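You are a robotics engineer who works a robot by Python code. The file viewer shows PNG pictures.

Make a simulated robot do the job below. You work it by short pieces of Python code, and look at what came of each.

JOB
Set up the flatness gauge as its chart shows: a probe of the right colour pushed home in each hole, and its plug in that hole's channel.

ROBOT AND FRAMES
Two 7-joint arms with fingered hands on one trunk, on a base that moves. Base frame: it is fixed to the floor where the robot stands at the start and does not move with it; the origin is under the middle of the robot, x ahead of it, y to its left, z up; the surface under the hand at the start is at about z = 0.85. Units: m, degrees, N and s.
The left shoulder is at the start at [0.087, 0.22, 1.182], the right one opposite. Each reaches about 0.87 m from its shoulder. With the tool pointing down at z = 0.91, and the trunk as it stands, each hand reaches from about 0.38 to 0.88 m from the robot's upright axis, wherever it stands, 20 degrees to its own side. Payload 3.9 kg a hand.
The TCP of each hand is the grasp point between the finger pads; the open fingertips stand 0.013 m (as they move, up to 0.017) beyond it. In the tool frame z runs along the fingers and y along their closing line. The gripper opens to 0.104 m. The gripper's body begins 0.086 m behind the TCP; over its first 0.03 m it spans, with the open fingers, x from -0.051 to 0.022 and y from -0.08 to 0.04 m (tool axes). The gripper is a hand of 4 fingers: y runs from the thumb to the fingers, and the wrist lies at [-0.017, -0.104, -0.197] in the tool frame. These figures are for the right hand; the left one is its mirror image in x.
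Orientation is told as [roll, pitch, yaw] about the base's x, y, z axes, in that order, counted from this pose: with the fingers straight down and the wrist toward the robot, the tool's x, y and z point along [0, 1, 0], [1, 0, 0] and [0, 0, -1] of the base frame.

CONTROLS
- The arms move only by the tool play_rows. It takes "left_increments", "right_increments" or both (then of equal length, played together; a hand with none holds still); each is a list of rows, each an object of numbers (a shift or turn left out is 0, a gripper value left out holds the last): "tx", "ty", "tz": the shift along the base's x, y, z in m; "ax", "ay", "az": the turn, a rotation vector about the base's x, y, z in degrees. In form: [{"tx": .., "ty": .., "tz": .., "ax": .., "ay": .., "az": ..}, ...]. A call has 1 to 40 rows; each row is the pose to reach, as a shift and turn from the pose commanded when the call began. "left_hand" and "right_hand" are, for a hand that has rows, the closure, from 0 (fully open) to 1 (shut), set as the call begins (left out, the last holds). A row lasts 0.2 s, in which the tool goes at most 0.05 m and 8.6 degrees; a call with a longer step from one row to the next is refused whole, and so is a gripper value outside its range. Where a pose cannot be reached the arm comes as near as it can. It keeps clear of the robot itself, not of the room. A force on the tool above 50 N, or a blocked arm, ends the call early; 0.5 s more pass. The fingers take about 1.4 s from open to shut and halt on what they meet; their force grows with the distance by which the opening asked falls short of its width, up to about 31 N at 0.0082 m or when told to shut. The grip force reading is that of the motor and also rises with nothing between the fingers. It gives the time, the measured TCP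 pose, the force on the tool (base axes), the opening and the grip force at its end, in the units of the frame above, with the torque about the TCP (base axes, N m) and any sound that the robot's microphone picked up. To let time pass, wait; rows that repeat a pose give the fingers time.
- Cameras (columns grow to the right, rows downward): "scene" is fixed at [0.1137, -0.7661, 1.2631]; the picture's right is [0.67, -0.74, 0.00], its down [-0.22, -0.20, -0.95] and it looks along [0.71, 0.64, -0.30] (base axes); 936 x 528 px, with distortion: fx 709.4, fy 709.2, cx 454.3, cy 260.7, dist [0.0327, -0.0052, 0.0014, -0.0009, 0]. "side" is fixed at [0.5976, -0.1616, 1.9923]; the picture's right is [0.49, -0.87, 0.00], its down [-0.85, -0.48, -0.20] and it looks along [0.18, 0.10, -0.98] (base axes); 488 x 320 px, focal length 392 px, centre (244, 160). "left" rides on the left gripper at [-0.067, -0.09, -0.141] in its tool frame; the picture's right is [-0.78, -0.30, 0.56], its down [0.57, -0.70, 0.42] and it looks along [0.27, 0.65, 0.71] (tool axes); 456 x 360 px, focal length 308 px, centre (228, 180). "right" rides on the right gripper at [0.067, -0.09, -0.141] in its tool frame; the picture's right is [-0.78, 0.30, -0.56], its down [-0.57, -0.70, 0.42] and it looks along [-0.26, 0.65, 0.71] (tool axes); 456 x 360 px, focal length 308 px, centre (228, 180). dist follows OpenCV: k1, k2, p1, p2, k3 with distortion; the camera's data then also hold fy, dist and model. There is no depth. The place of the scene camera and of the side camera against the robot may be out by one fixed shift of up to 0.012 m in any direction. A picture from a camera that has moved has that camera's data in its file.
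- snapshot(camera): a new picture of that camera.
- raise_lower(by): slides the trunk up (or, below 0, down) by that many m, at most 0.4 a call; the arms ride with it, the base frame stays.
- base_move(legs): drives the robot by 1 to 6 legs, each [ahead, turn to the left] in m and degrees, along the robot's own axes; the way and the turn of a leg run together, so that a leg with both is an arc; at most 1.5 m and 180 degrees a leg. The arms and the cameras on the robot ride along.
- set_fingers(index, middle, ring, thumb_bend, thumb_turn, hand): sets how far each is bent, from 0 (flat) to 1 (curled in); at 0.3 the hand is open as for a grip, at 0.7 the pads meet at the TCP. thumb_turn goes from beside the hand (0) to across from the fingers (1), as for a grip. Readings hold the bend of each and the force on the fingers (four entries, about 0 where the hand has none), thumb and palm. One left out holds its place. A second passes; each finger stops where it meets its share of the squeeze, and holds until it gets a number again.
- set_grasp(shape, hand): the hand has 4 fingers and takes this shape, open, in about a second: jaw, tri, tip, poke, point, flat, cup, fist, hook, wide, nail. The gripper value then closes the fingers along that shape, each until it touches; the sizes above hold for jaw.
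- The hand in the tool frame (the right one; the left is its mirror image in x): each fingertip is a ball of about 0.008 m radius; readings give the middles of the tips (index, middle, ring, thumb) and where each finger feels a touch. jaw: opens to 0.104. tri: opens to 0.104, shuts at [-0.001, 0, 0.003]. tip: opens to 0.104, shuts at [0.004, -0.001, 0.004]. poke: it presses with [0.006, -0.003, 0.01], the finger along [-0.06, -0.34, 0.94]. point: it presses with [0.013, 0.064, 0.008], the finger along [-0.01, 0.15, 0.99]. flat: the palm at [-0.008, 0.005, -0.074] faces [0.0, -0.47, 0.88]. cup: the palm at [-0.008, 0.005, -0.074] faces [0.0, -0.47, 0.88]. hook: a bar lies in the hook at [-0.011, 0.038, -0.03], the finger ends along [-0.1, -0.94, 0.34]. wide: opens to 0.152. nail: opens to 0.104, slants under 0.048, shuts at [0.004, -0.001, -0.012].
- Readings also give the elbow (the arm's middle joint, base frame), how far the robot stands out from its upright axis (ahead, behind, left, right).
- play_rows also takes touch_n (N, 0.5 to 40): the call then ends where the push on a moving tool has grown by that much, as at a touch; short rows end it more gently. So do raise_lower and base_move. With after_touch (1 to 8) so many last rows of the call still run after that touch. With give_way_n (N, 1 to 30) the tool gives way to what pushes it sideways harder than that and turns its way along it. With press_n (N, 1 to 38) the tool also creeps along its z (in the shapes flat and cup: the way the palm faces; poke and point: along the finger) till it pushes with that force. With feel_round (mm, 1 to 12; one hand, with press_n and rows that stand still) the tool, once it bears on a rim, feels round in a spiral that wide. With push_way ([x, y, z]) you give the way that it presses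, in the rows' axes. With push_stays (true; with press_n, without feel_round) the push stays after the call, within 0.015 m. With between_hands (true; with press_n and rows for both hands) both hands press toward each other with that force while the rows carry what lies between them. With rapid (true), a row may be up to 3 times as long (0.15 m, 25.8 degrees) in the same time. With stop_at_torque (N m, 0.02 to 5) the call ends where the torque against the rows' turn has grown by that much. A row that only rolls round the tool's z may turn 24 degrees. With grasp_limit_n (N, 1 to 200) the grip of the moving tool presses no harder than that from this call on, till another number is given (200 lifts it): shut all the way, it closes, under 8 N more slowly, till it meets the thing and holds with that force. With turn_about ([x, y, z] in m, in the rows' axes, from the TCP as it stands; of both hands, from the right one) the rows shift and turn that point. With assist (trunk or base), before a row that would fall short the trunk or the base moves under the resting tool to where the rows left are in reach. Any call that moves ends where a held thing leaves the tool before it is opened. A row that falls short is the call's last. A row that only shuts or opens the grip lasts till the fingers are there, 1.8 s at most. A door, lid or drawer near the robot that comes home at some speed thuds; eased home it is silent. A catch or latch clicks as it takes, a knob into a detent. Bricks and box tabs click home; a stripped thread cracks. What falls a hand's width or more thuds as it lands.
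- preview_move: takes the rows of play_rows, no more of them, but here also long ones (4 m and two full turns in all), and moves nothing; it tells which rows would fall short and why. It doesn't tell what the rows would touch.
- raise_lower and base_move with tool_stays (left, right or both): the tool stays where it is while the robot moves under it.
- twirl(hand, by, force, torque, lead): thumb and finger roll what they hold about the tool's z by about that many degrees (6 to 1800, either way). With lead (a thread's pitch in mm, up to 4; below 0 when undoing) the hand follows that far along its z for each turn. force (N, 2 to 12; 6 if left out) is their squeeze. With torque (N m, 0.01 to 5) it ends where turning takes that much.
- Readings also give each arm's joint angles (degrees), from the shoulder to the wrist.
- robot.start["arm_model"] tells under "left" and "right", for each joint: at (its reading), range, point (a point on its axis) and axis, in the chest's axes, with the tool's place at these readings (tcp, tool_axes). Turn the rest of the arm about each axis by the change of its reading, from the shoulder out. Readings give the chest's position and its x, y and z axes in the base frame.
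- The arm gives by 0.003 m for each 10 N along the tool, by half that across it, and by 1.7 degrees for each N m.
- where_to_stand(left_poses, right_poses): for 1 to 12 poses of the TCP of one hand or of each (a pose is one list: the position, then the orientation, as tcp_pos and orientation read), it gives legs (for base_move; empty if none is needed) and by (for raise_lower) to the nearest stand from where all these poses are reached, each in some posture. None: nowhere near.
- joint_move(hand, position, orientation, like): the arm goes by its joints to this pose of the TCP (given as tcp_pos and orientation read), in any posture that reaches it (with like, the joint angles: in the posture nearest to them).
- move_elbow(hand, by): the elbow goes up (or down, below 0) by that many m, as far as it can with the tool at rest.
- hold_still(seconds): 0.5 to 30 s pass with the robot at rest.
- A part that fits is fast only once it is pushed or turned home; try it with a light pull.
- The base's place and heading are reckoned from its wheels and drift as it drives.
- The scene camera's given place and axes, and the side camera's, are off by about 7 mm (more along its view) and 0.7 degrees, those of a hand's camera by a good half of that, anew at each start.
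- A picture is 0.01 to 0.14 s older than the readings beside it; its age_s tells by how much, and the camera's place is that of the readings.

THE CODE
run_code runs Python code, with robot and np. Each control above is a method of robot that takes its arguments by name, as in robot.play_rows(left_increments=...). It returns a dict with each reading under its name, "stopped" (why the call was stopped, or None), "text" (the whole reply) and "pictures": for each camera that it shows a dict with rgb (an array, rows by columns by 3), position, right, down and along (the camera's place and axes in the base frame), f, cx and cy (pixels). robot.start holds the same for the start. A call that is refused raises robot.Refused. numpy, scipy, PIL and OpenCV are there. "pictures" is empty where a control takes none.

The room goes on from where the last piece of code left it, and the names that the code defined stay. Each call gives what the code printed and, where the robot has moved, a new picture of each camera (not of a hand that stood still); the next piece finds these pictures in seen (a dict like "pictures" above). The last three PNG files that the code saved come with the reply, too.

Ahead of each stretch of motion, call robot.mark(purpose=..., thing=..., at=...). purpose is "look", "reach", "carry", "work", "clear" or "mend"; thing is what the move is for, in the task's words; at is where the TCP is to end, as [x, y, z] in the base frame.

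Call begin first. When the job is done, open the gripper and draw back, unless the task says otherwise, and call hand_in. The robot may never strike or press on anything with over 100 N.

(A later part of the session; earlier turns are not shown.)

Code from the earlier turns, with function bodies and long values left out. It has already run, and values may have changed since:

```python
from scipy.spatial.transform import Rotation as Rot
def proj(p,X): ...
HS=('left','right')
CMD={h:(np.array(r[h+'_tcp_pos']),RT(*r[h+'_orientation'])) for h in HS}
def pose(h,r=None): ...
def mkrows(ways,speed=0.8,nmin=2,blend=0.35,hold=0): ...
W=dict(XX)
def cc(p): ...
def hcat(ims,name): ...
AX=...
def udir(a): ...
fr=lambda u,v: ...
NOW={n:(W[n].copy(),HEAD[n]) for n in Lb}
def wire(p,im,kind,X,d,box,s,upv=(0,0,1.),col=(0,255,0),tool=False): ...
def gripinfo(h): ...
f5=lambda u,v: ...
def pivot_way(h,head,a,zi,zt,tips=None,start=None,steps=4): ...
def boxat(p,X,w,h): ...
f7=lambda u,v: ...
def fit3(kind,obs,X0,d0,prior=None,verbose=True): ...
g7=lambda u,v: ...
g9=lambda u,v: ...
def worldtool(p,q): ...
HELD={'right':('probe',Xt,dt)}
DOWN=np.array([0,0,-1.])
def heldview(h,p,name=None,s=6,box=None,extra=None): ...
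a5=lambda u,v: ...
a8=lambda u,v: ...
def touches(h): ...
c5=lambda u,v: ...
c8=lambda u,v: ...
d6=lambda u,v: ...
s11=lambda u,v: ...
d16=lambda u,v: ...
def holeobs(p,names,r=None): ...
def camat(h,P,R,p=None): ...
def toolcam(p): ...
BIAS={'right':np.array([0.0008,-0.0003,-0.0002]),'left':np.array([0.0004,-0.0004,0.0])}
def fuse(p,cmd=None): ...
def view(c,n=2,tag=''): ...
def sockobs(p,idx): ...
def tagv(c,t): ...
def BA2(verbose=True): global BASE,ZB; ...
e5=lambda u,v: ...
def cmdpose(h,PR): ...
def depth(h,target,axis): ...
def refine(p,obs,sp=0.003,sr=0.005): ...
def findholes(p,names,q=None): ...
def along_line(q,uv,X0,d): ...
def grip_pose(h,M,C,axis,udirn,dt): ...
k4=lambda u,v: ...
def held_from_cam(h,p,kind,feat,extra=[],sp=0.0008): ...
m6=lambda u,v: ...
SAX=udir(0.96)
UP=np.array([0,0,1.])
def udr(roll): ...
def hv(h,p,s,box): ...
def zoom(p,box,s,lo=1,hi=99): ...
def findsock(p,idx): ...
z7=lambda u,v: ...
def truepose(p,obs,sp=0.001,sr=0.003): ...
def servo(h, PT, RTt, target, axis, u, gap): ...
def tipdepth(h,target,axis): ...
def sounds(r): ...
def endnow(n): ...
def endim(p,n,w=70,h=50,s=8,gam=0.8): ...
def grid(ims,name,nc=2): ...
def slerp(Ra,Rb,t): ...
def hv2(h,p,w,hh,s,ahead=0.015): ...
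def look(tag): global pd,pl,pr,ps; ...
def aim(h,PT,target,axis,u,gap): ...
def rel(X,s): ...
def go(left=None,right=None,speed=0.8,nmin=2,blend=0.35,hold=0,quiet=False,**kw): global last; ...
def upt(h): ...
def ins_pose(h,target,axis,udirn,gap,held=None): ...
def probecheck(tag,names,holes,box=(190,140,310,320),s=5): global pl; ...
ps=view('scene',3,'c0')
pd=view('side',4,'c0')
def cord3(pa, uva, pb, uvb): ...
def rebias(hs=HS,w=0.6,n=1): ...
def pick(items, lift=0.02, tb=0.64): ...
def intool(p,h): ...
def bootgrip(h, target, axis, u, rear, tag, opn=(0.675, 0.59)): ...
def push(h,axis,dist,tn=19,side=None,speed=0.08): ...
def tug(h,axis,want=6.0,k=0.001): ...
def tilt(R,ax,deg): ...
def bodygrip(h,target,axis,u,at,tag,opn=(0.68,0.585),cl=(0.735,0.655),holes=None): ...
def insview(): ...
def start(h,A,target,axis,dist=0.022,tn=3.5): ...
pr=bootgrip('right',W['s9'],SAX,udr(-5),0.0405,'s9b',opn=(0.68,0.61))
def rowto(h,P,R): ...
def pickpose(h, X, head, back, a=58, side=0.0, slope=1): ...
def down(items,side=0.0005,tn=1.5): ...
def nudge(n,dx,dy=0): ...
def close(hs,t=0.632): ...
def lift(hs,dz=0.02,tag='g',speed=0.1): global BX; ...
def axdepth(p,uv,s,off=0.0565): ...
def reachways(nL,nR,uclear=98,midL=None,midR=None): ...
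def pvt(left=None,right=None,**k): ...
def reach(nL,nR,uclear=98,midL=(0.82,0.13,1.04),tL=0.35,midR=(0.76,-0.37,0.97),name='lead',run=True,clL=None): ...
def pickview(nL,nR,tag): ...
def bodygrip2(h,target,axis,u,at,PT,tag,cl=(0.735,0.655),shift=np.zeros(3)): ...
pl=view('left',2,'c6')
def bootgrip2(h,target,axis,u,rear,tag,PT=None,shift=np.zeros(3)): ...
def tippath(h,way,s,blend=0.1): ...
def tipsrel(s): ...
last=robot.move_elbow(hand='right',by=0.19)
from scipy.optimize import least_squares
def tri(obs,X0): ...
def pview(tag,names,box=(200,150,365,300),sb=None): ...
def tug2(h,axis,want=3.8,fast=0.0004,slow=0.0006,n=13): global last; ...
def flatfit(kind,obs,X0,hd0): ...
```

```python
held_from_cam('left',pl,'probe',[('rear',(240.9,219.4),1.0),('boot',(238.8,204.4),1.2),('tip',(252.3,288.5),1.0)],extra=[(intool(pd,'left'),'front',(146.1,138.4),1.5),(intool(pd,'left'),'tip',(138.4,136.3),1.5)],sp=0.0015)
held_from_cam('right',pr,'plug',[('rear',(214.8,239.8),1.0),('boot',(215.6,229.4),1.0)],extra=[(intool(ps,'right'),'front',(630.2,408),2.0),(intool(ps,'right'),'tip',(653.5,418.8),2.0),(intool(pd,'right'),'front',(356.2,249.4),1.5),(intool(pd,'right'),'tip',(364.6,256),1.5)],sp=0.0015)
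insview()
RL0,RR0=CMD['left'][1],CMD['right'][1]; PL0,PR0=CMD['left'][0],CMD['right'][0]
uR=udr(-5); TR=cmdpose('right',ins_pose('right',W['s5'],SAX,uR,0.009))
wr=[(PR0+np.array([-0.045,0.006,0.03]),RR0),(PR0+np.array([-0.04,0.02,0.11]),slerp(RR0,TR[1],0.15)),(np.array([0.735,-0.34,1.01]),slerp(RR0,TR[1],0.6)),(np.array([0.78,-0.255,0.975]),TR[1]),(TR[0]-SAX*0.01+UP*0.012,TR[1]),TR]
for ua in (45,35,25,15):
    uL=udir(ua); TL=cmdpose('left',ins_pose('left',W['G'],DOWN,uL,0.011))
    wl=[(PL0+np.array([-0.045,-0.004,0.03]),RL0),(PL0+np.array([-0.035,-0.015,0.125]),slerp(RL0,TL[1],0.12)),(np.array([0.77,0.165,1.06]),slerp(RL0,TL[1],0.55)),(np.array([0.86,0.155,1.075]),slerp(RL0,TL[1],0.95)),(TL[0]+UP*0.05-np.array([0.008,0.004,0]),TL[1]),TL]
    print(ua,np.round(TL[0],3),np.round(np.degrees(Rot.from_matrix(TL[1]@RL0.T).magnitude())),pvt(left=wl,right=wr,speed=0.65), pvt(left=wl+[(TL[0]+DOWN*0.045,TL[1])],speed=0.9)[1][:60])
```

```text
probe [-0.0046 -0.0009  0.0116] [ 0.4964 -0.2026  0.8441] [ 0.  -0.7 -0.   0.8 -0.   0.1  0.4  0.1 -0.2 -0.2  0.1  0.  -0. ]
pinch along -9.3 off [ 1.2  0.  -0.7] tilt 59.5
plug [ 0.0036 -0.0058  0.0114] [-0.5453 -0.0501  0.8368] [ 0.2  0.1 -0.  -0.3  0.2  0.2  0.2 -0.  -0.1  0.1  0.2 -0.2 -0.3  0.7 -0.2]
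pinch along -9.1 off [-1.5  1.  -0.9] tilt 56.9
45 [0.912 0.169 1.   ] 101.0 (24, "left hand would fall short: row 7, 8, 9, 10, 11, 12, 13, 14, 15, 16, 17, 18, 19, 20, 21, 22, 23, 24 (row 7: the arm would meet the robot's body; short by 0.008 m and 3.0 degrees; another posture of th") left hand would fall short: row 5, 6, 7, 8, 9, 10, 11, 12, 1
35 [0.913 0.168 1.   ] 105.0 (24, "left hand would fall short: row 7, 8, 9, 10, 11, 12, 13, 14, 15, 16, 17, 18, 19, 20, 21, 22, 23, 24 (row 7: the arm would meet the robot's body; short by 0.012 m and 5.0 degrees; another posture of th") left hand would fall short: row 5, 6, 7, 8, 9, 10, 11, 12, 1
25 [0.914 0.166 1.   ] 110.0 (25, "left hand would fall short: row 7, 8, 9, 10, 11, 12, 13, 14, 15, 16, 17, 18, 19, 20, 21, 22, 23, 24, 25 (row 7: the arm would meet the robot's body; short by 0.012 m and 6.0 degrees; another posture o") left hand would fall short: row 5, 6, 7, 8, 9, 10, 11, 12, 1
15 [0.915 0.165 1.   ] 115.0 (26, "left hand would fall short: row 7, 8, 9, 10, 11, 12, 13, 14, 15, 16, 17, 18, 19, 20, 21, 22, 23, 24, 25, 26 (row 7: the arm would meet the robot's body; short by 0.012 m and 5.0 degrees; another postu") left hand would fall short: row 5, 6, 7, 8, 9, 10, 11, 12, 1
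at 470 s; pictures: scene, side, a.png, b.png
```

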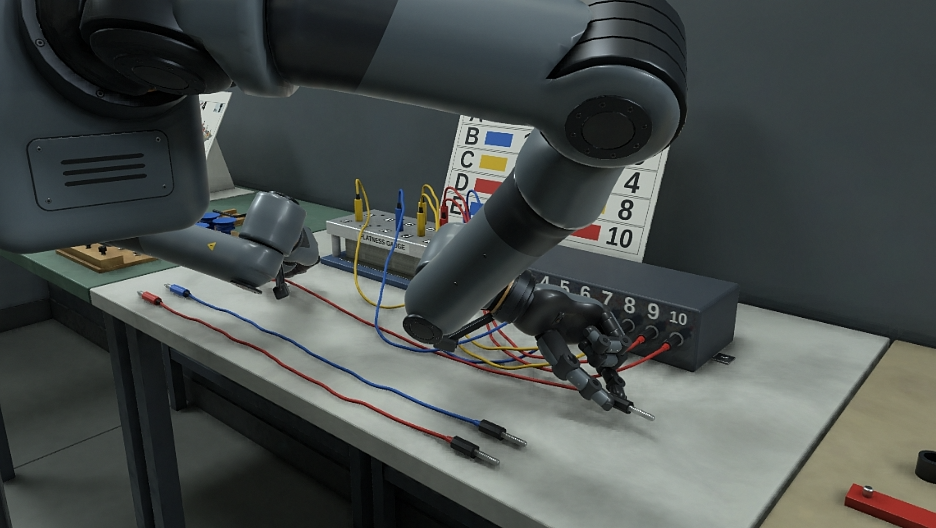

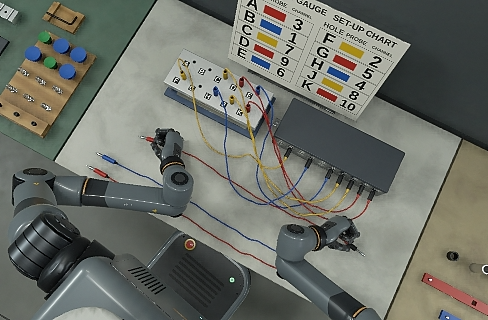

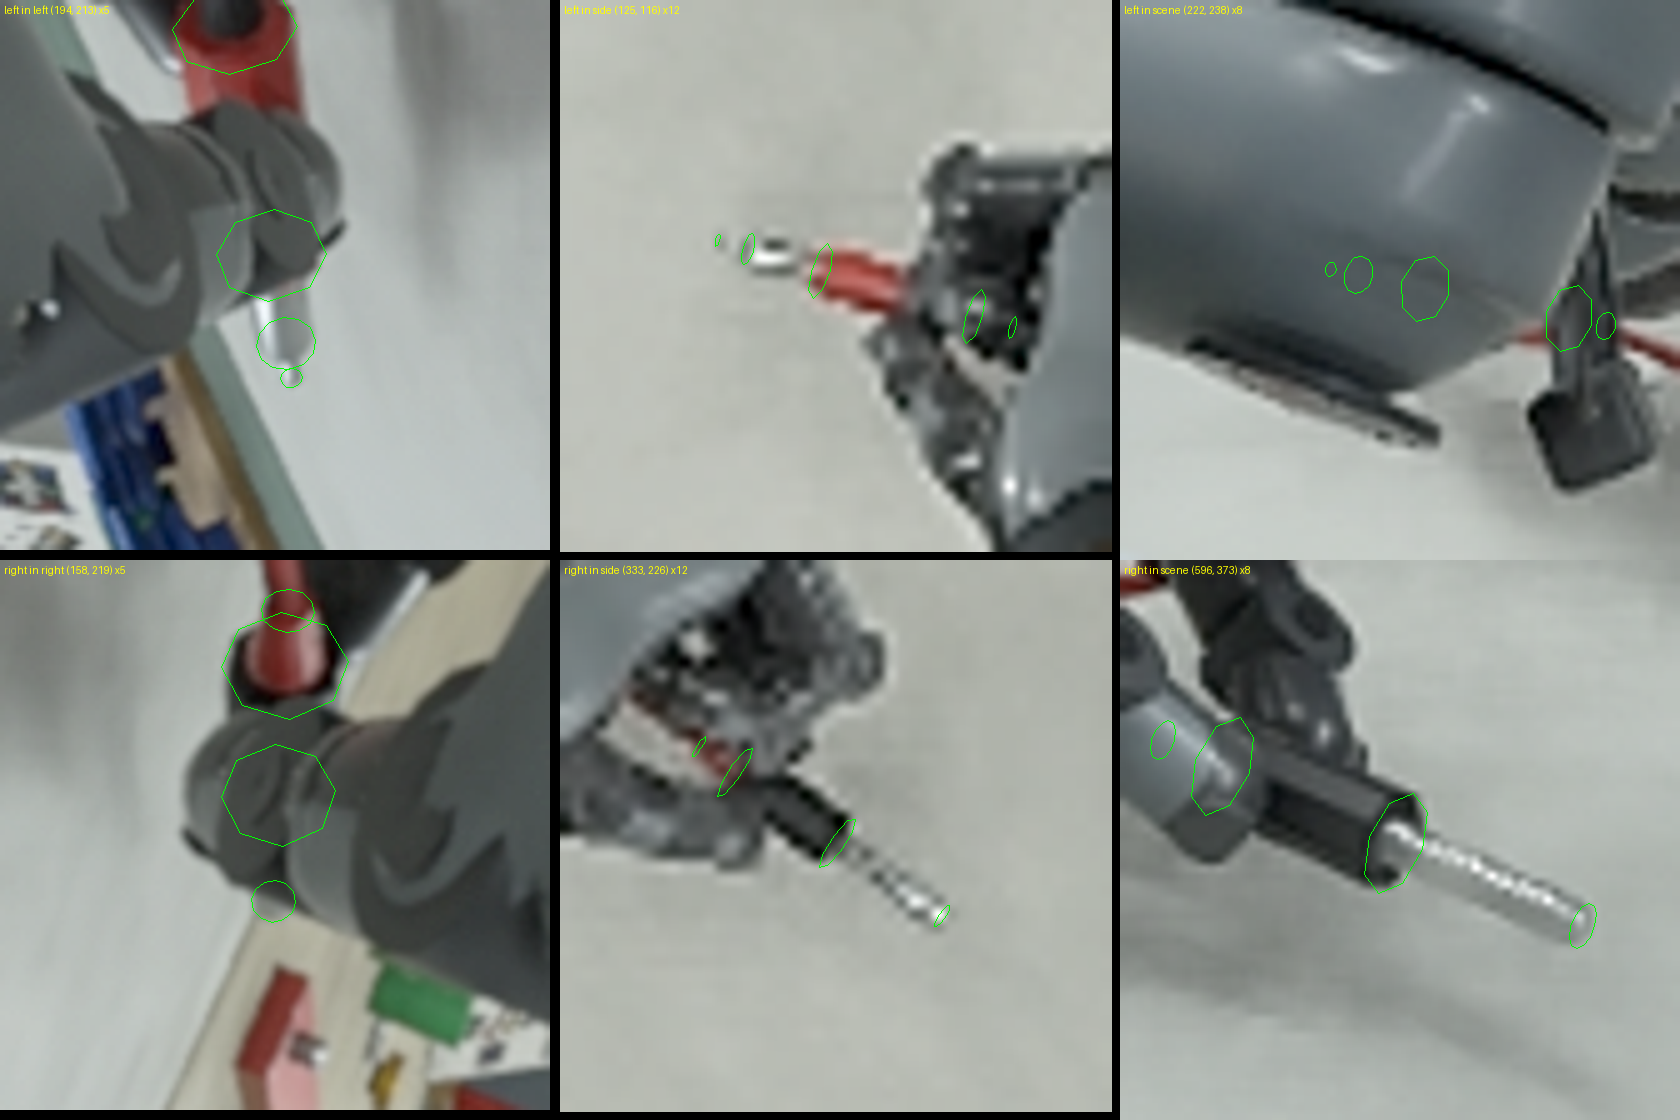

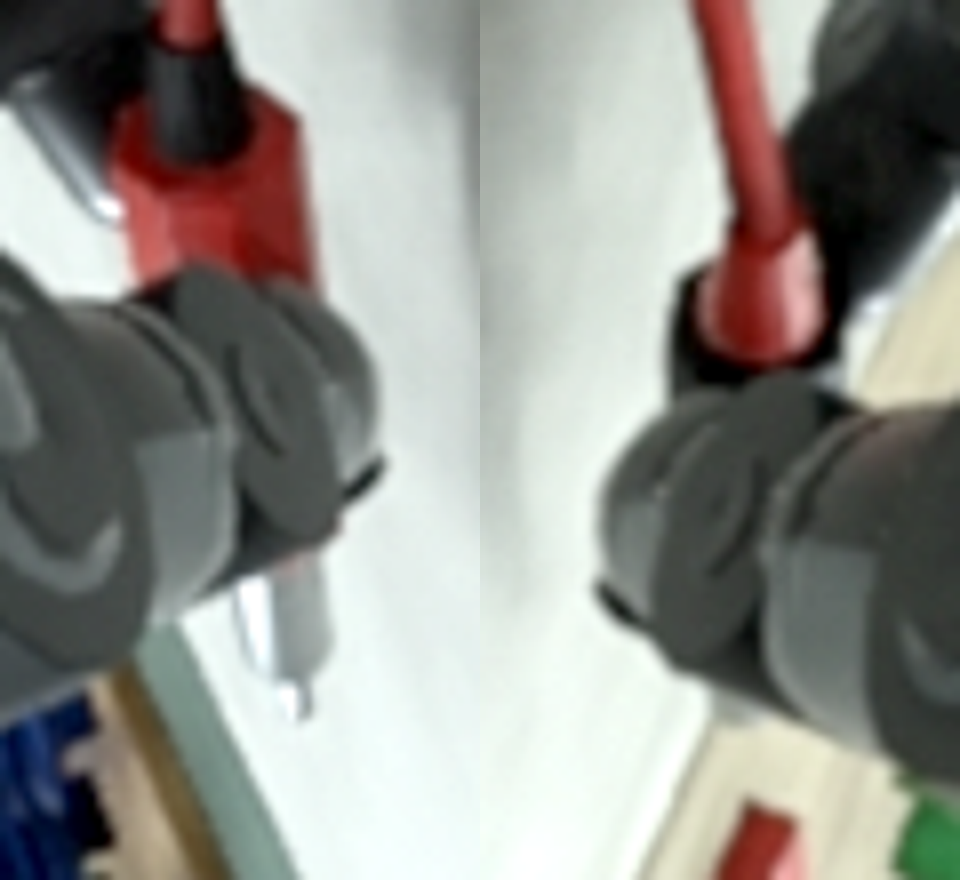

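```python
def pvt(left=None,right=None,**k):
    ways={h:w for h,w in (('left',left),('right',right)) if w}
    rows=mkrows(ways,**k); t=robot.preview_move(**rows)['text']
    import re
    t=' | '.join(l for l in t.split('\n') if 'fingertips' not in l); t=re.sub(r'row (\d+)(, \d+)+',r'rows \1..',t)
    return len(list(rows.values())[0]),t[:170]
for ua in (45,30):
  uL=udir(ua); TL=cmdpose('left',ins_pose('left',W['G'],DOWN,uL,0.011))
  R98=ins_pose('left',W['G'],DOWN,udir(98),0.011)[1]
  for nm,mid in [('a',[(PL0+np.array([-0.04,-0.004,0.03]),RL0),(PL0+np.array([-0.02,-0.012,0.10]),slerp(RL0,R98,0.05)),(np.array([0.80,0.17,1.04]),slerp(RL0,R98,0.5)),(np.array([0.86,0.155,1.075]),slerp(R98,TL[1],0.3))]),
                 ('b',[(PL0+np.array([-0.04,-0.004,0.03]),RL0),(PL0+np.array([-0.02,-0.0,0.10]),slerp(RL0,R98,0.2)),(np.array([0.80,0.20,1.04]),slerp(RL0,R98,0.8)),(np.array([0.87,0.17,1.075]),slerp(R98,TL[1],0.7))]),
                 ('c',[(PL0+np.array([-0.04,-0.004,0.03]),RL0),(PL0+np.array([0.0,-0.012,0.10]),RL0),(np.array([0.80,0.17,1.04]),slerp(RL0,TL[1],0.3)),(np.array([0.87,0.16,1.075]),slerp(RL0,TL[1],0.8))])]:
    wl=mid+[(TL[0]+UP*0.05-np.array([0.008,0.004,0]),TL[1]),TL]
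    print(ua,nm,pvt(left=wl+[(TL[0]+DOWN*0.045,TL[1])],speed=0.7))
```

```text
45 a (28, 'every row is in reach')
45 b (26, "left hand would fall short: rows 8.. (row 8: the arm would meet the robot's body; short by 0.011 m and 4.0 degrees; another posture of the arm reaches the last pose; with")
45 c (24, 'every row is in reach')
30 a (30, 'every row is in reach')
30 b (29, "left hand would fall short: rows 8.. (row 8: the arm would meet the robot's body; short by 0.008 m and 3.0 degrees; another posture of the arm reaches the last pose; with")
30 c (25, 'every row is in reach')
at 470 s; pictures: scene, side
```

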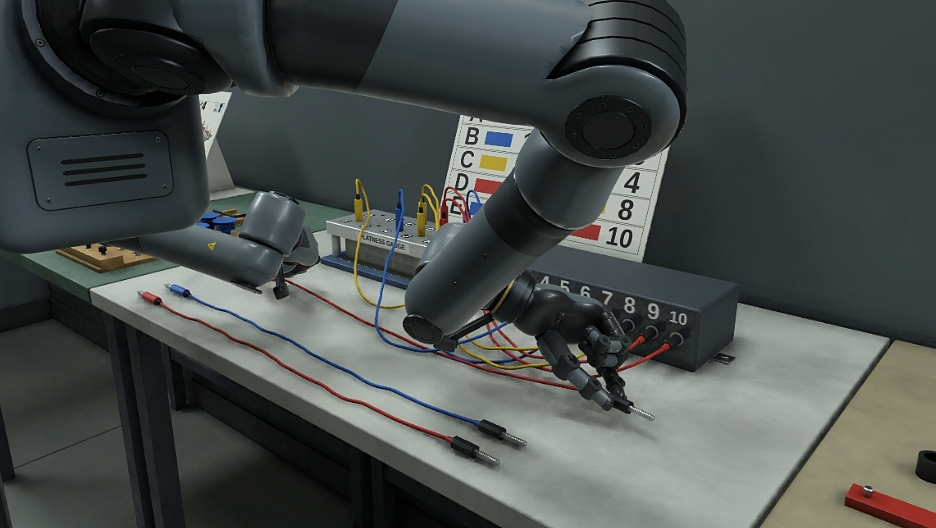

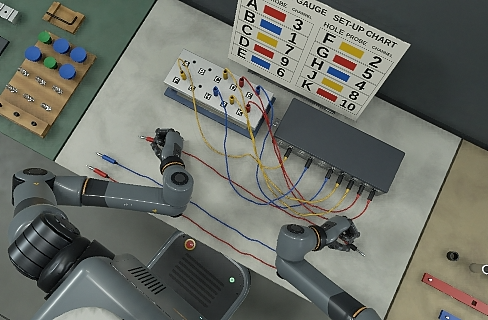

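```python
uL=udir(32); TL=cmdpose('left',ins_pose('left',W['G'],DOWN,uL,0.011))
wl=[(PL0+np.array([-0.055,-0.004,0.02]),RL0),(PL0+np.array([-0.02,-0.016,0.11]),RL0),(np.array([0.80,0.165,1.045]),slerp(RL0,TL[1],0.3)),(np.array([0.87,0.155,1.08]),slerp(RL0,TL[1],0.8)),(TL[0]+UP*0.055-np.array([0.008,0.004,0]),TL[1]),TL]
wr=[(PR0+np.array([-0.055,0.006,0.02]),RR0),(PR0+np.array([-0.035,0.02,0.11]),RR0),(np.array([0.735,-0.35,1.02]),slerp(RR0,TR[1],0.55)),(np.array([0.78,-0.258,0.975]),TR[1]),(TR[0]-SAX*0.01+UP*0.012,TR[1]),TR]
def span(wl,wr,**k):
    rows=mkrows({'left':wl,'right':wr},**k); out=[]
    for a,b in zip([None]+rows['left_increments'],[None]+rows['right_increments']):
        E=[]
        for h,x in (('left',a),('right',b)):
            P,R=CMD[h]
            if x: P=P+np.array([x['tx'],x['ty'],x['tz']]); R=Rot.from_rotvec(np.radians([x['ax'],x['ay'],x['az']])).as_matrix()@R
            kind,Xt,dt=HELD[h]; E.append(P+BIAS[h]+R@(Xt+dt*AX[kind]['boot']))
        print(np.round(E[0],3),np.round(E[1],3),'%.3f'%np.linalg.norm(E[0]-E[1]))
span(wl,wr,speed=0.6); print(pvt(left=wl,right=wr,speed=0.6))
```

```text
[0.719 0.179 0.875] [ 0.723 -0.414  0.874] 0.593
[0.705 0.178 0.88 ] [ 0.709 -0.412  0.878] 0.590
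[0.679 0.176 0.894] [ 0.684 -0.409  0.891] 0.585
[0.675 0.172 0.922] [ 0.674 -0.404  0.916] 0.576
[0.685 0.168 0.949] [ 0.679 -0.4    0.944] 0.568
[0.698 0.164 0.976] [ 0.685 -0.395  0.971] 0.559
[0.717 0.158 0.994] [ 0.692 -0.388  0.986] 0.546
[0.733 0.153 1.004] [ 0.695 -0.382  0.989] 0.537
[0.749 0.149 1.013] [ 0.699 -0.377  0.991] 0.529
[0.766 0.145 1.022] [ 0.703 -0.372  0.993] 0.521
[0.782 0.14  1.031] [ 0.707 -0.367  0.996] 0.515
[0.796 0.137 1.039] [ 0.711 -0.363  0.998] 0.509
[0.806 0.135 1.046] [ 0.715 -0.358  1.001] 0.504
[0.812 0.135 1.051] [ 0.719 -0.353  1.003] 0.499
[0.818 0.134 1.056] [ 0.724 -0.349  1.005] 0.495
[0.824 0.134 1.062] [ 0.728 -0.344  1.008] 0.491
[0.83  0.134 1.067] [ 0.732 -0.338  1.007] 0.486
[0.836 0.134 1.072] [ 0.737 -0.33   1.004] 0.480
[0.842 0.134 1.077] [ 0.742 -0.321  0.999] 0.473
[0.849 0.135 1.082] [ 0.746 -0.313  0.994] 0.467
[0.855 0.135 1.087] [ 0.751 -0.304  0.989] 0.462
[0.862 0.136 1.091] [ 0.756 -0.295  0.984] 0.456
[0.869 0.138 1.091] [ 0.762 -0.286  0.979] 0.452
[0.877 0.142 1.087] [ 0.767 -0.277  0.974] 0.448
[0.886 0.146 1.082] [ 0.773 -0.268  0.968] 0.444
[0.895 0.15  1.076] [ 0.783 -0.261  0.945] 0.445
[0.904 0.154 1.052] [ 0.793 -0.258  0.919] 0.447
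[0.908 0.156 1.029] [ 0.801 -0.257  0.899] 0.446
[0.909 0.157 1.018] [ 0.808 -0.257  0.89 ] 0.445
(28, 'every row is in reach')
at 470 s; pictures: scene, side
```

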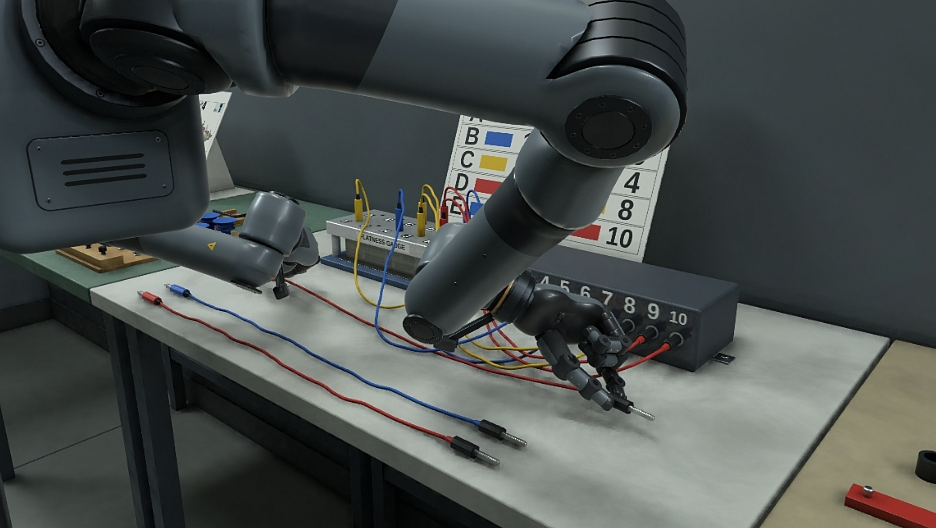

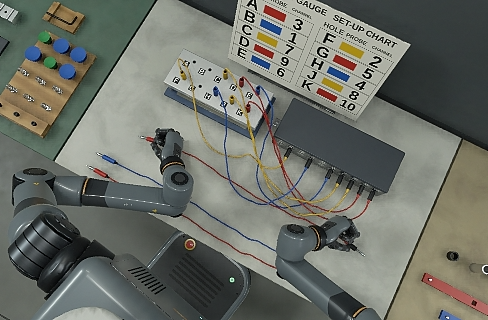

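```python
wl=[(PL0+np.array([-0.058,0.0,0.022]),RL0),(PL0+np.array([-0.03,-0.004,0.11]),RL0),(np.array([0.80,0.17,1.045]),slerp(RL0,TL[1],0.3)),(np.array([0.87,0.155,1.075]),slerp(RL0,TL[1],0.8)),(TL[0]+UP*0.05-np.array([0.008,0.004,0]),TL[1]),TL]
wr=[(PR0+np.array([-0.058,0.001,0.022]),RR0),(PR0+np.array([-0.04,0.006,0.11]),RR0),(np.array([0.735,-0.36,1.02]),slerp(RR0,TR[1],0.55)),(np.array([0.78,-0.258,0.975]),TR[1]),(TR[0]-SAX*0.01+UP*0.012,TR[1]),TR]
t=pvt(left=wl,right=wr,speed=0.6); print(t)
if 'every row' in t[1]:
    robot.mark(purpose='carry',thing='red lead: probe to hole G, plug to channel 5',at=[float(x) for x in TL[0]+BIAS['left']])
    go(left=wl,right=wr,speed=0.6); gripinfo('left'); gripinfo('right'); rebias(w=0.6); look('G1'); insview(); print(last['right_elbow'])
```

```text
(28, 'every row is in reach')
t 476.5 stopped: None
left tcp [0.9164, 0.1635, 0.9947] [-30.6, -11.9, -58.8] F [0.5, 0.8, -0.6] T [0.0, -0.02, 0.02] w 0.0096 ff 9.9 q [30, 38, 12, 72, 87, -101, -36]
right tcp [0.8249, -0.2504, 0.8989] [-54.7, 5.1, 93.5] F [0.1, -0.1, -0.8] T [0.02, 0.02, 0.01] w 0.0091 ff 11.0 q [34, 64, -68, 100, -60, 8, 47]
left pinch centre [-0.0077  0.0007  0.0029] line [0.0303 0.9946 0.0995] contacts [([-1.3, -4.0, -1.7], 23), ([-1.1, 5.4, 1.7], 17)]
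right pinch centre [ 0.007  -0.005   0.0026] line [0.     0.9984 0.0573] contacts [([0.3, -5.6, 0.0], 4), ([0.0, 6.6, 0.5], 1)]
left err-bias [-1.1  1.  -1.1]
right err-bias [ 1.1 -0.1  0.1]
[0.4264, -0.5515, 1.1577]
at 477 s; pictures: scene, right, left, side, a.png, b.png
```

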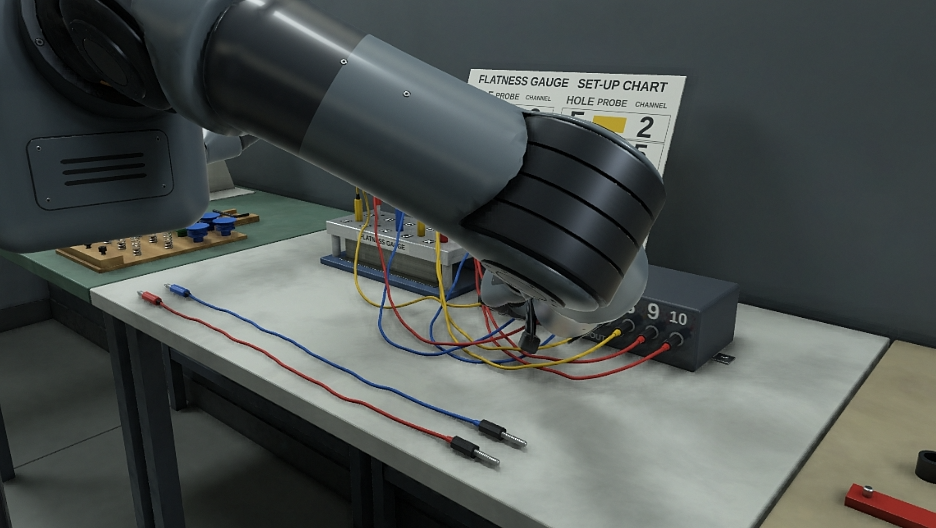

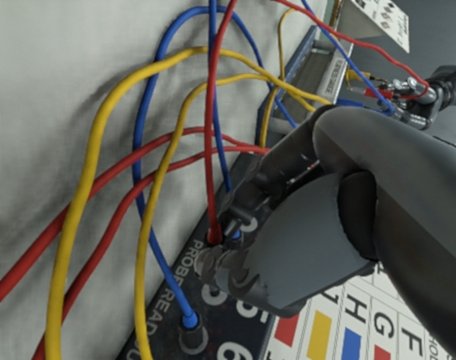

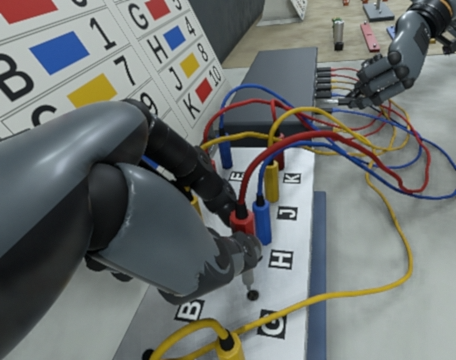

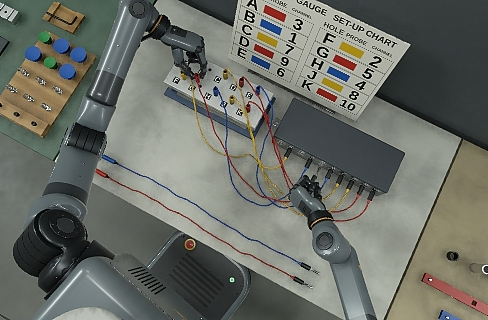

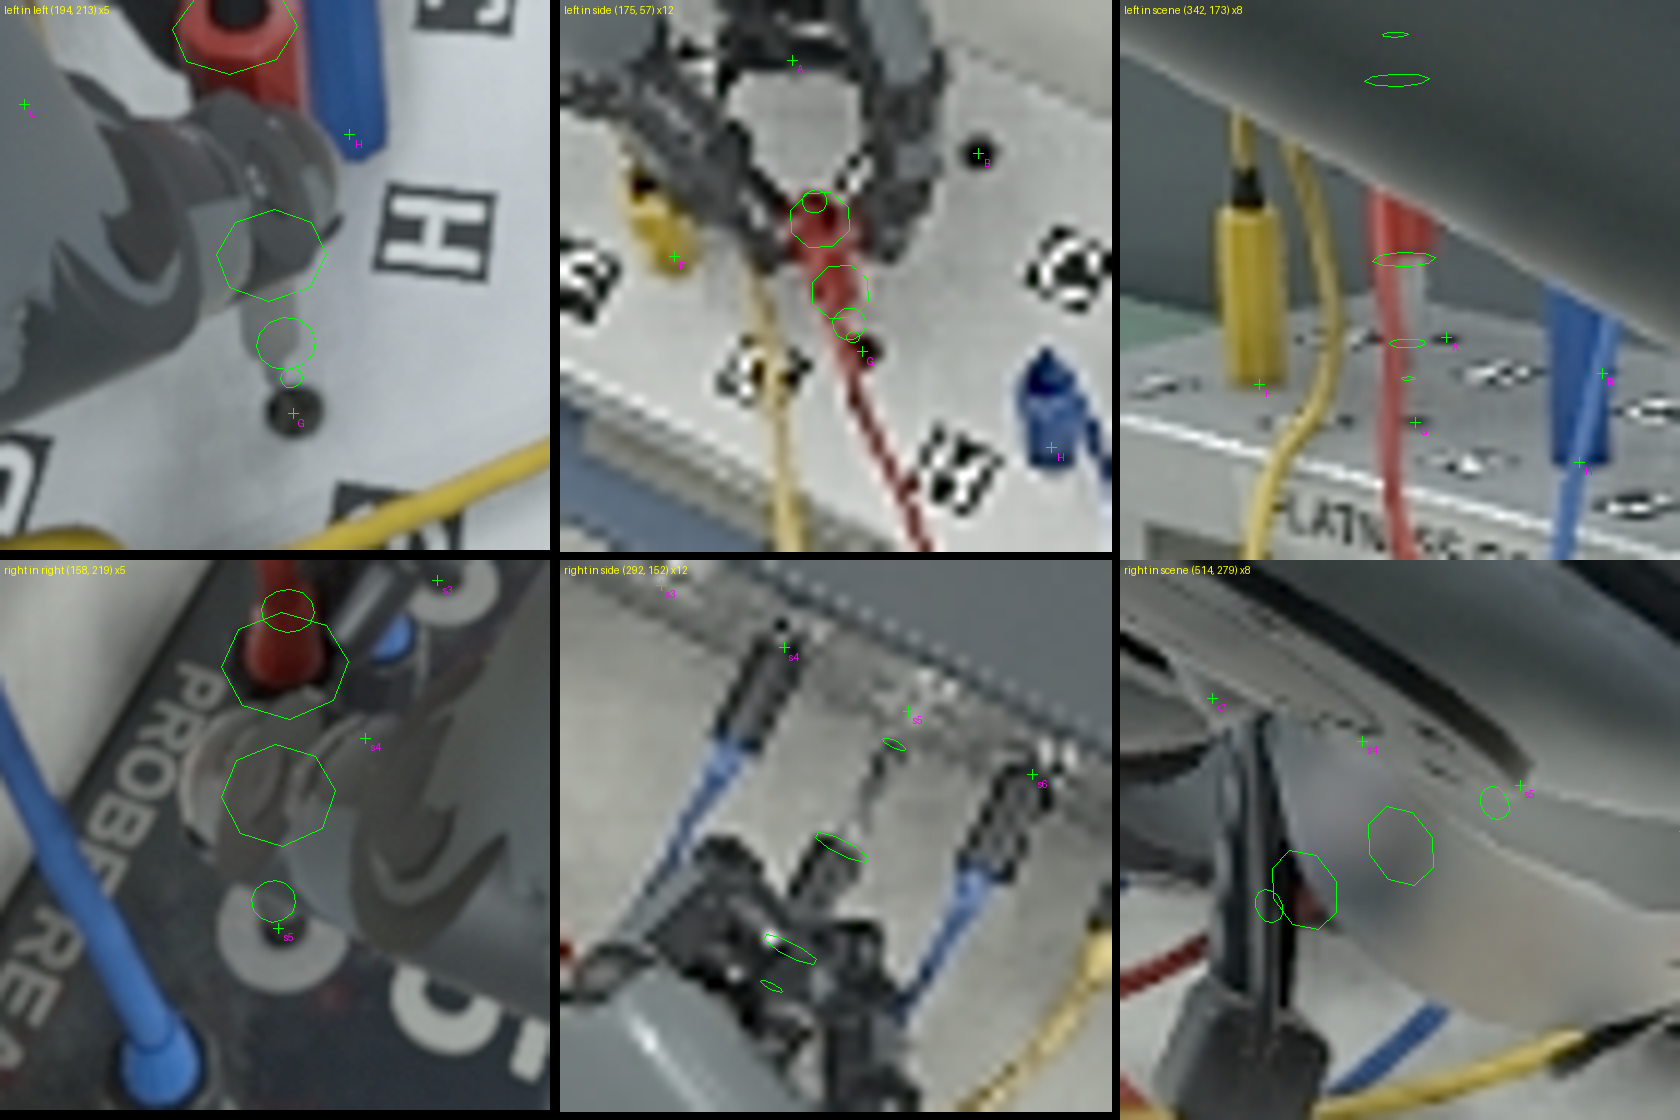

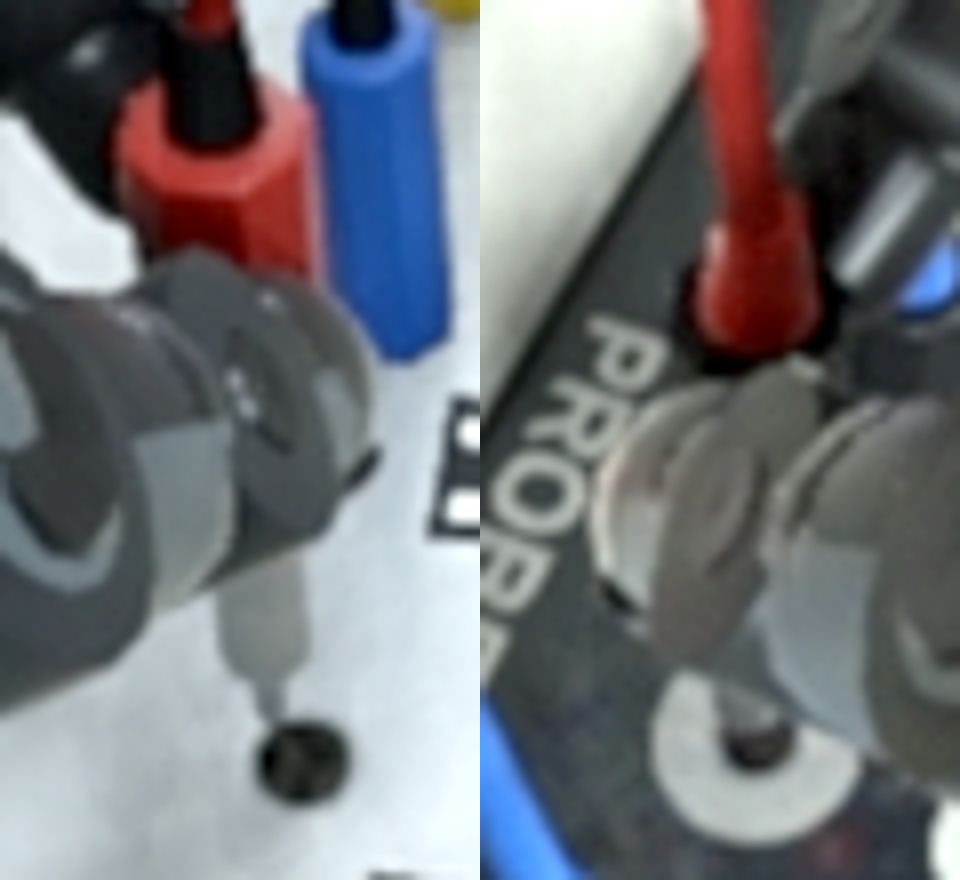

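```python
held_from_cam('left',pl,'probe',[('rear',(242,216.9),1.0),('boot',(240.6,202.5),1.5),('tip',(249,289),0.7)],extra=[(intool(ps,'left'),'front',(377.3,204.9),1.5),(intool(pd,'left'),'rear',(196.8,74.9),1.5)],sp=0.0015)
oL=findholes(pl,['G']); print(oL,{k:proj(cc(pl),W[k])[0] for k in oL}); PTL=truepose(pl,oL)
AL=aim('left',PTL,W['G'],DOWN,uL,0.003)
hcat([hv2('left',pl,90,120,6,0.02),zoom(pl,(300,60,400,130),9)],'a.png')
```

```text
probe [-0.0049 -0.0006  0.0106] [ 0.535  -0.208   0.8188] [-0.1 -0.2 -0.1  0.3 -0.   0.   0.2 -0.1 -0.1  0.4  0.5  0.2 -0.2]
pinch along -8.2 off [ 1.7  0.3 -1. ] tilt 56.8
{'G': array([252.5258, 295.0603])} {'G': array([252.6319, 295.7491])}
refine [ 0.   0.3 -0.1 -0.6  0.1  0. ] res 0.0
left tip gap 10.9 off [0.9 2.5 0. ] axis err 2.5 move [ 0.9 -1.  -8.3] true-cmd [ 3.2 -3.8 -5.4]
at 477 s; pictures: a.png
```

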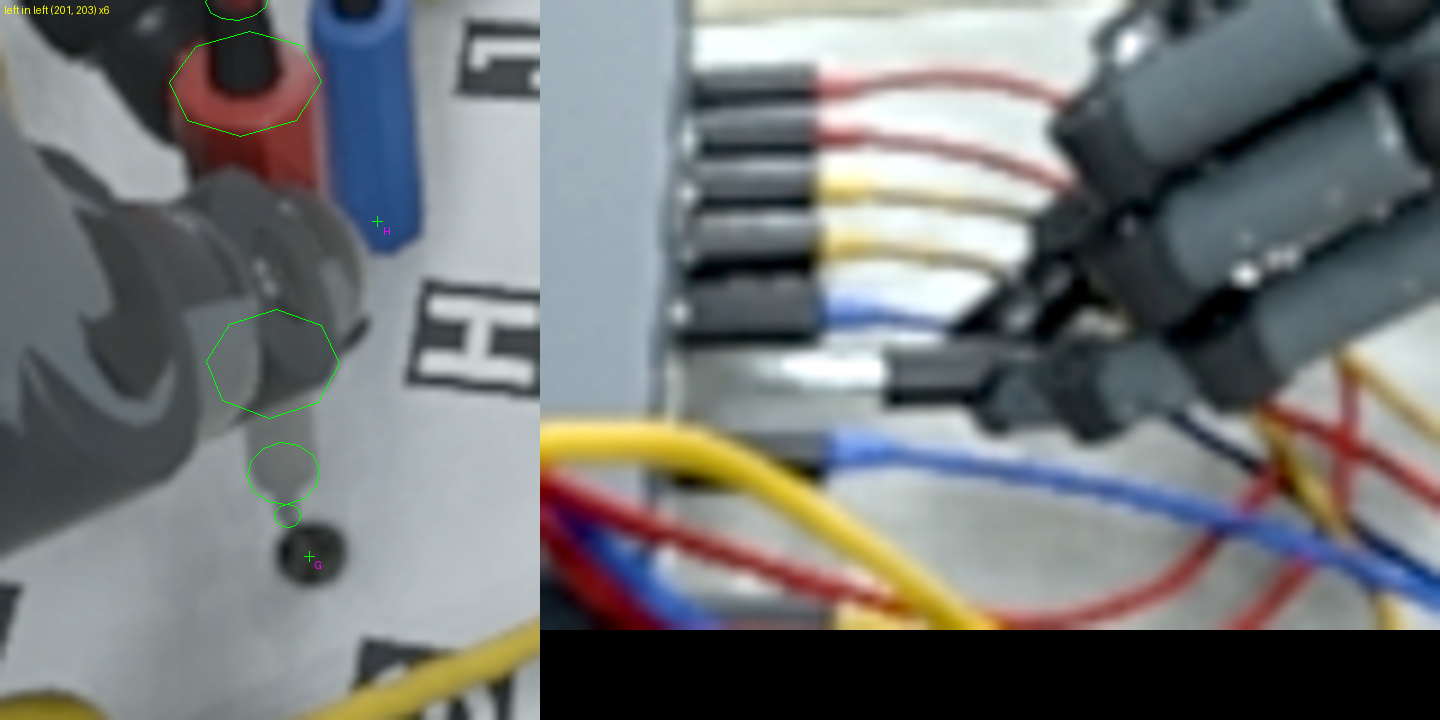

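```python
robot.mark(purpose='work',thing='red probe into hole G',at=[float(x) for x in AL[0]+BIAS['left']+DOWN*0.03])
r=start('left',(AL[0]+UP*0.001,AL[1]),W['G'],DOWN,dist=0.025,tn=5.5); print(r['left_wrist_force'],r['left_wrist_torque'],r['left_bend']); touches('left')
look('G2'); hcat([zoom(pl,(150,170,330,360),4),zoom(ps,(335,175,410,245),10)],'a.png')
```

```text
t 478.9 stopped: stopped in row 8 (left hand): the force on the tool changed by as much as was asked; the commanded pose now lies on the row's line, as far along as the tool got
left tcp [0.9188, 0.1637, 0.9718] [-32.8, -12.0, -58.2] F [0.4, 0.9, 1.5] T [0.08, 0.02, -0.02] w 0.0096 ff 9.8 q [31, 37, 11, 67, 87, -101, -39]
tip in by 11.5 mm, off [1.5 1.3 0. ]
[10.4, 0.1, 0.0, 0.0, 9.8, 0.0]
left pinch centre [-0.0077  0.0004  0.0024] line [0.0376 0.9897 0.1378] contacts [([-1.9, -4.6, -0.5], 20), ([-1.2, 6.8, 2.4], 16)]
[0.4, 0.9, 1.5] [0.08, 0.02, -0.02] [0.66, 1.0, 1.0, 0.66, 0.96]
left touch world [[0.9143, 0.1527, 0.9754], None, None, [0.908, 0.163, 0.9733]]
at 479 s; pictures: scene, left, side, a.png
```

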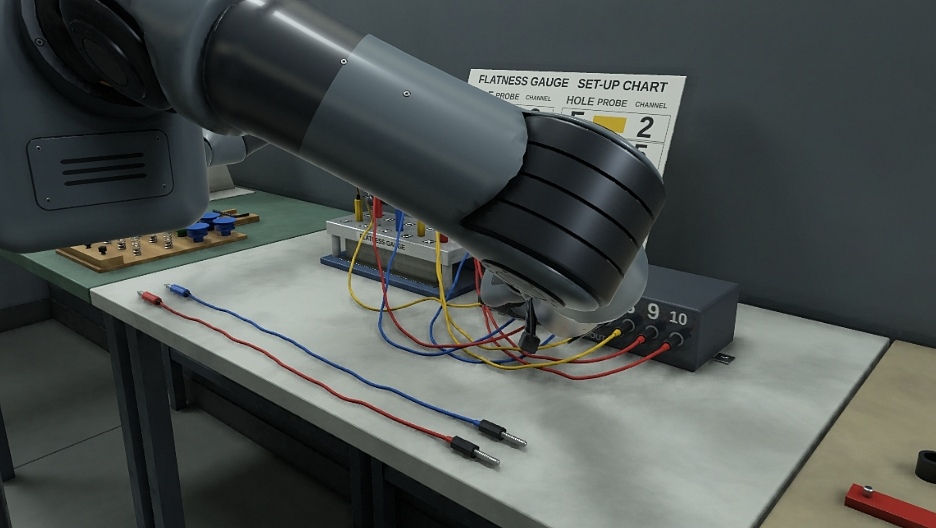

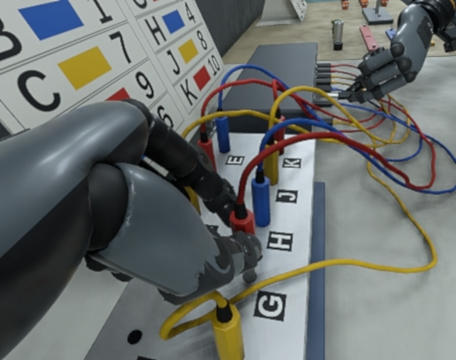

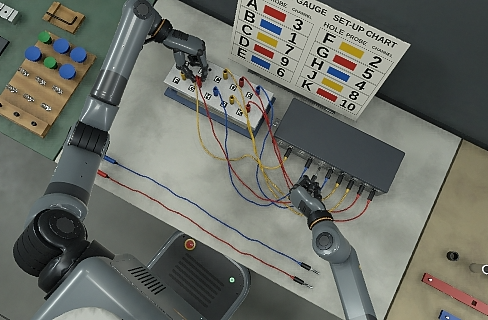

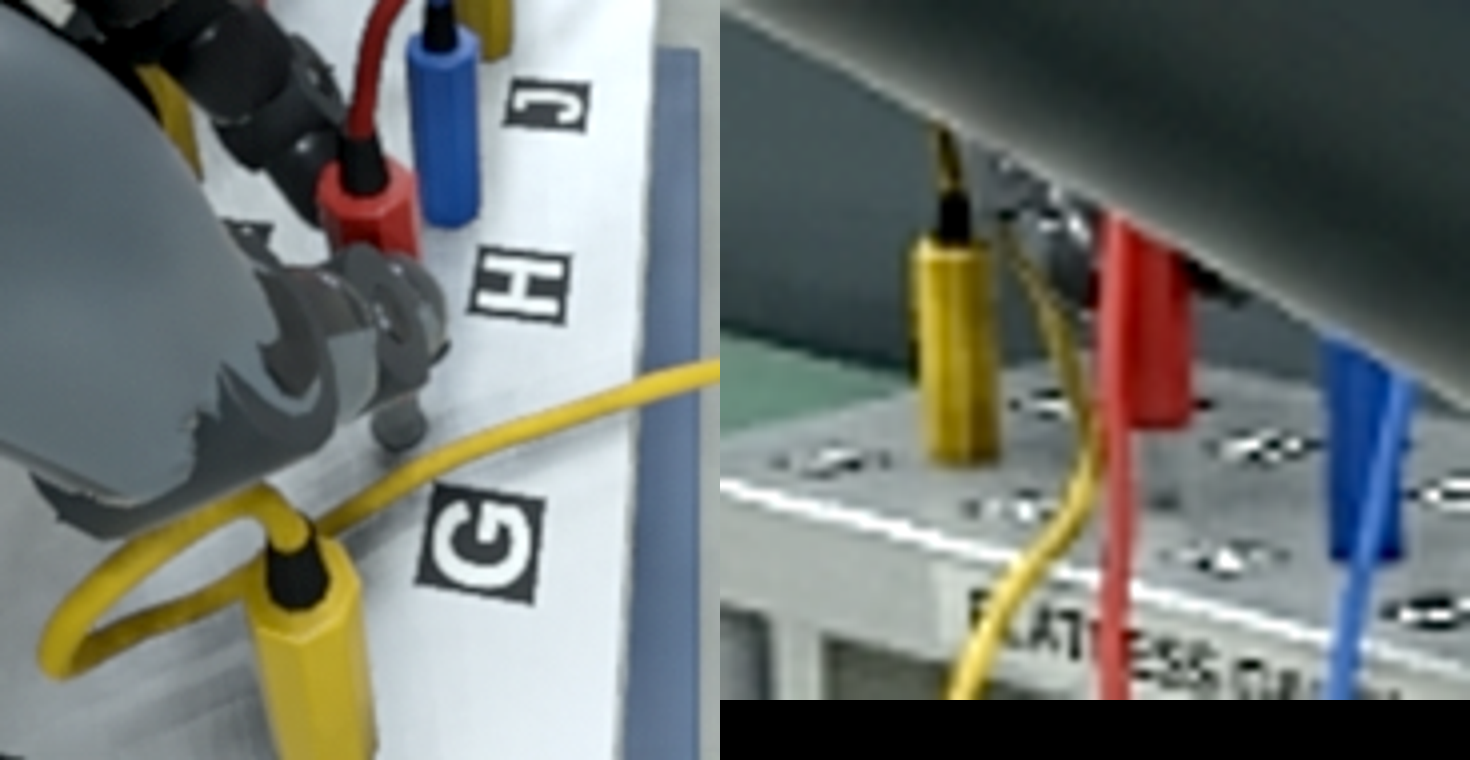

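```python
P0,R0=CMD['left']; Pm=pose('left')[0]
Rz=Rot.from_euler('z',-16,degrees=True).as_matrix(); c=W['G'].copy(); c[2]=Pm[2]
P1=P0+(c+Rz@(Pm-c)-Pm)+np.array([-0.0008,-0.0007,0]); R1=Rz@R0
w=[(P1+DOWN*0.001,R1),(P1+DOWN*0.009,R1)]
t=pvt(left=w+[(P1+DOWN*0.02,R1)],speed=0.3); print(t)
if 'every row' in t[1]:
    uL=udir(16)
    go(left=w[:1],speed=0.5); 
    r=go(left=w[1:],speed=0.08,touch_n=7,hold=1); depth('left',W['G'],DOWN); gripinfo('left'); print(r['left_finger forces'])
    look('G3'); hcat([zoom(pl,(150,170,330,360),4),zoom(ps,(335,175,410,245),10)],'a.png')
```

```text
(9, 'every row is in reach')
t 480.5 stopped: None
left tcp [0.9189, 0.159, 0.9703] [-33.1, -11.9, -74.2] F [0.4, 0.3, 0.5] T [0.05, 0.0, -0.01] w 0.0096 ff 10.0 q [46, 37, 3, 44, 86, -111, -56]
t 481.6 stopped: None
left tcp [0.918, 0.159, 0.9647] [-33.1, -11.9, -74.2] F [-0.6, 0.8, 2.6] T [-0.02, -0.02, -0.03] w 0.0095 ff 10.5 q [46, 37, 3, 43, 86, -110, -57]
tip in by 18.5 mm, off [-0.8 -1.   0. ]
left pinch centre [-0.0083  0.0013  0.0025] line [0.0213 0.9945 0.1024] contacts [([-0.5, -3.6, -1.1], 13), ([-0.6, 5.3, 1.6], 13)]
[10.6, 0.1, 0.0, 0.1, 10.9, 0.0]
at 482 s; pictures: scene, left, side, a.png
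```

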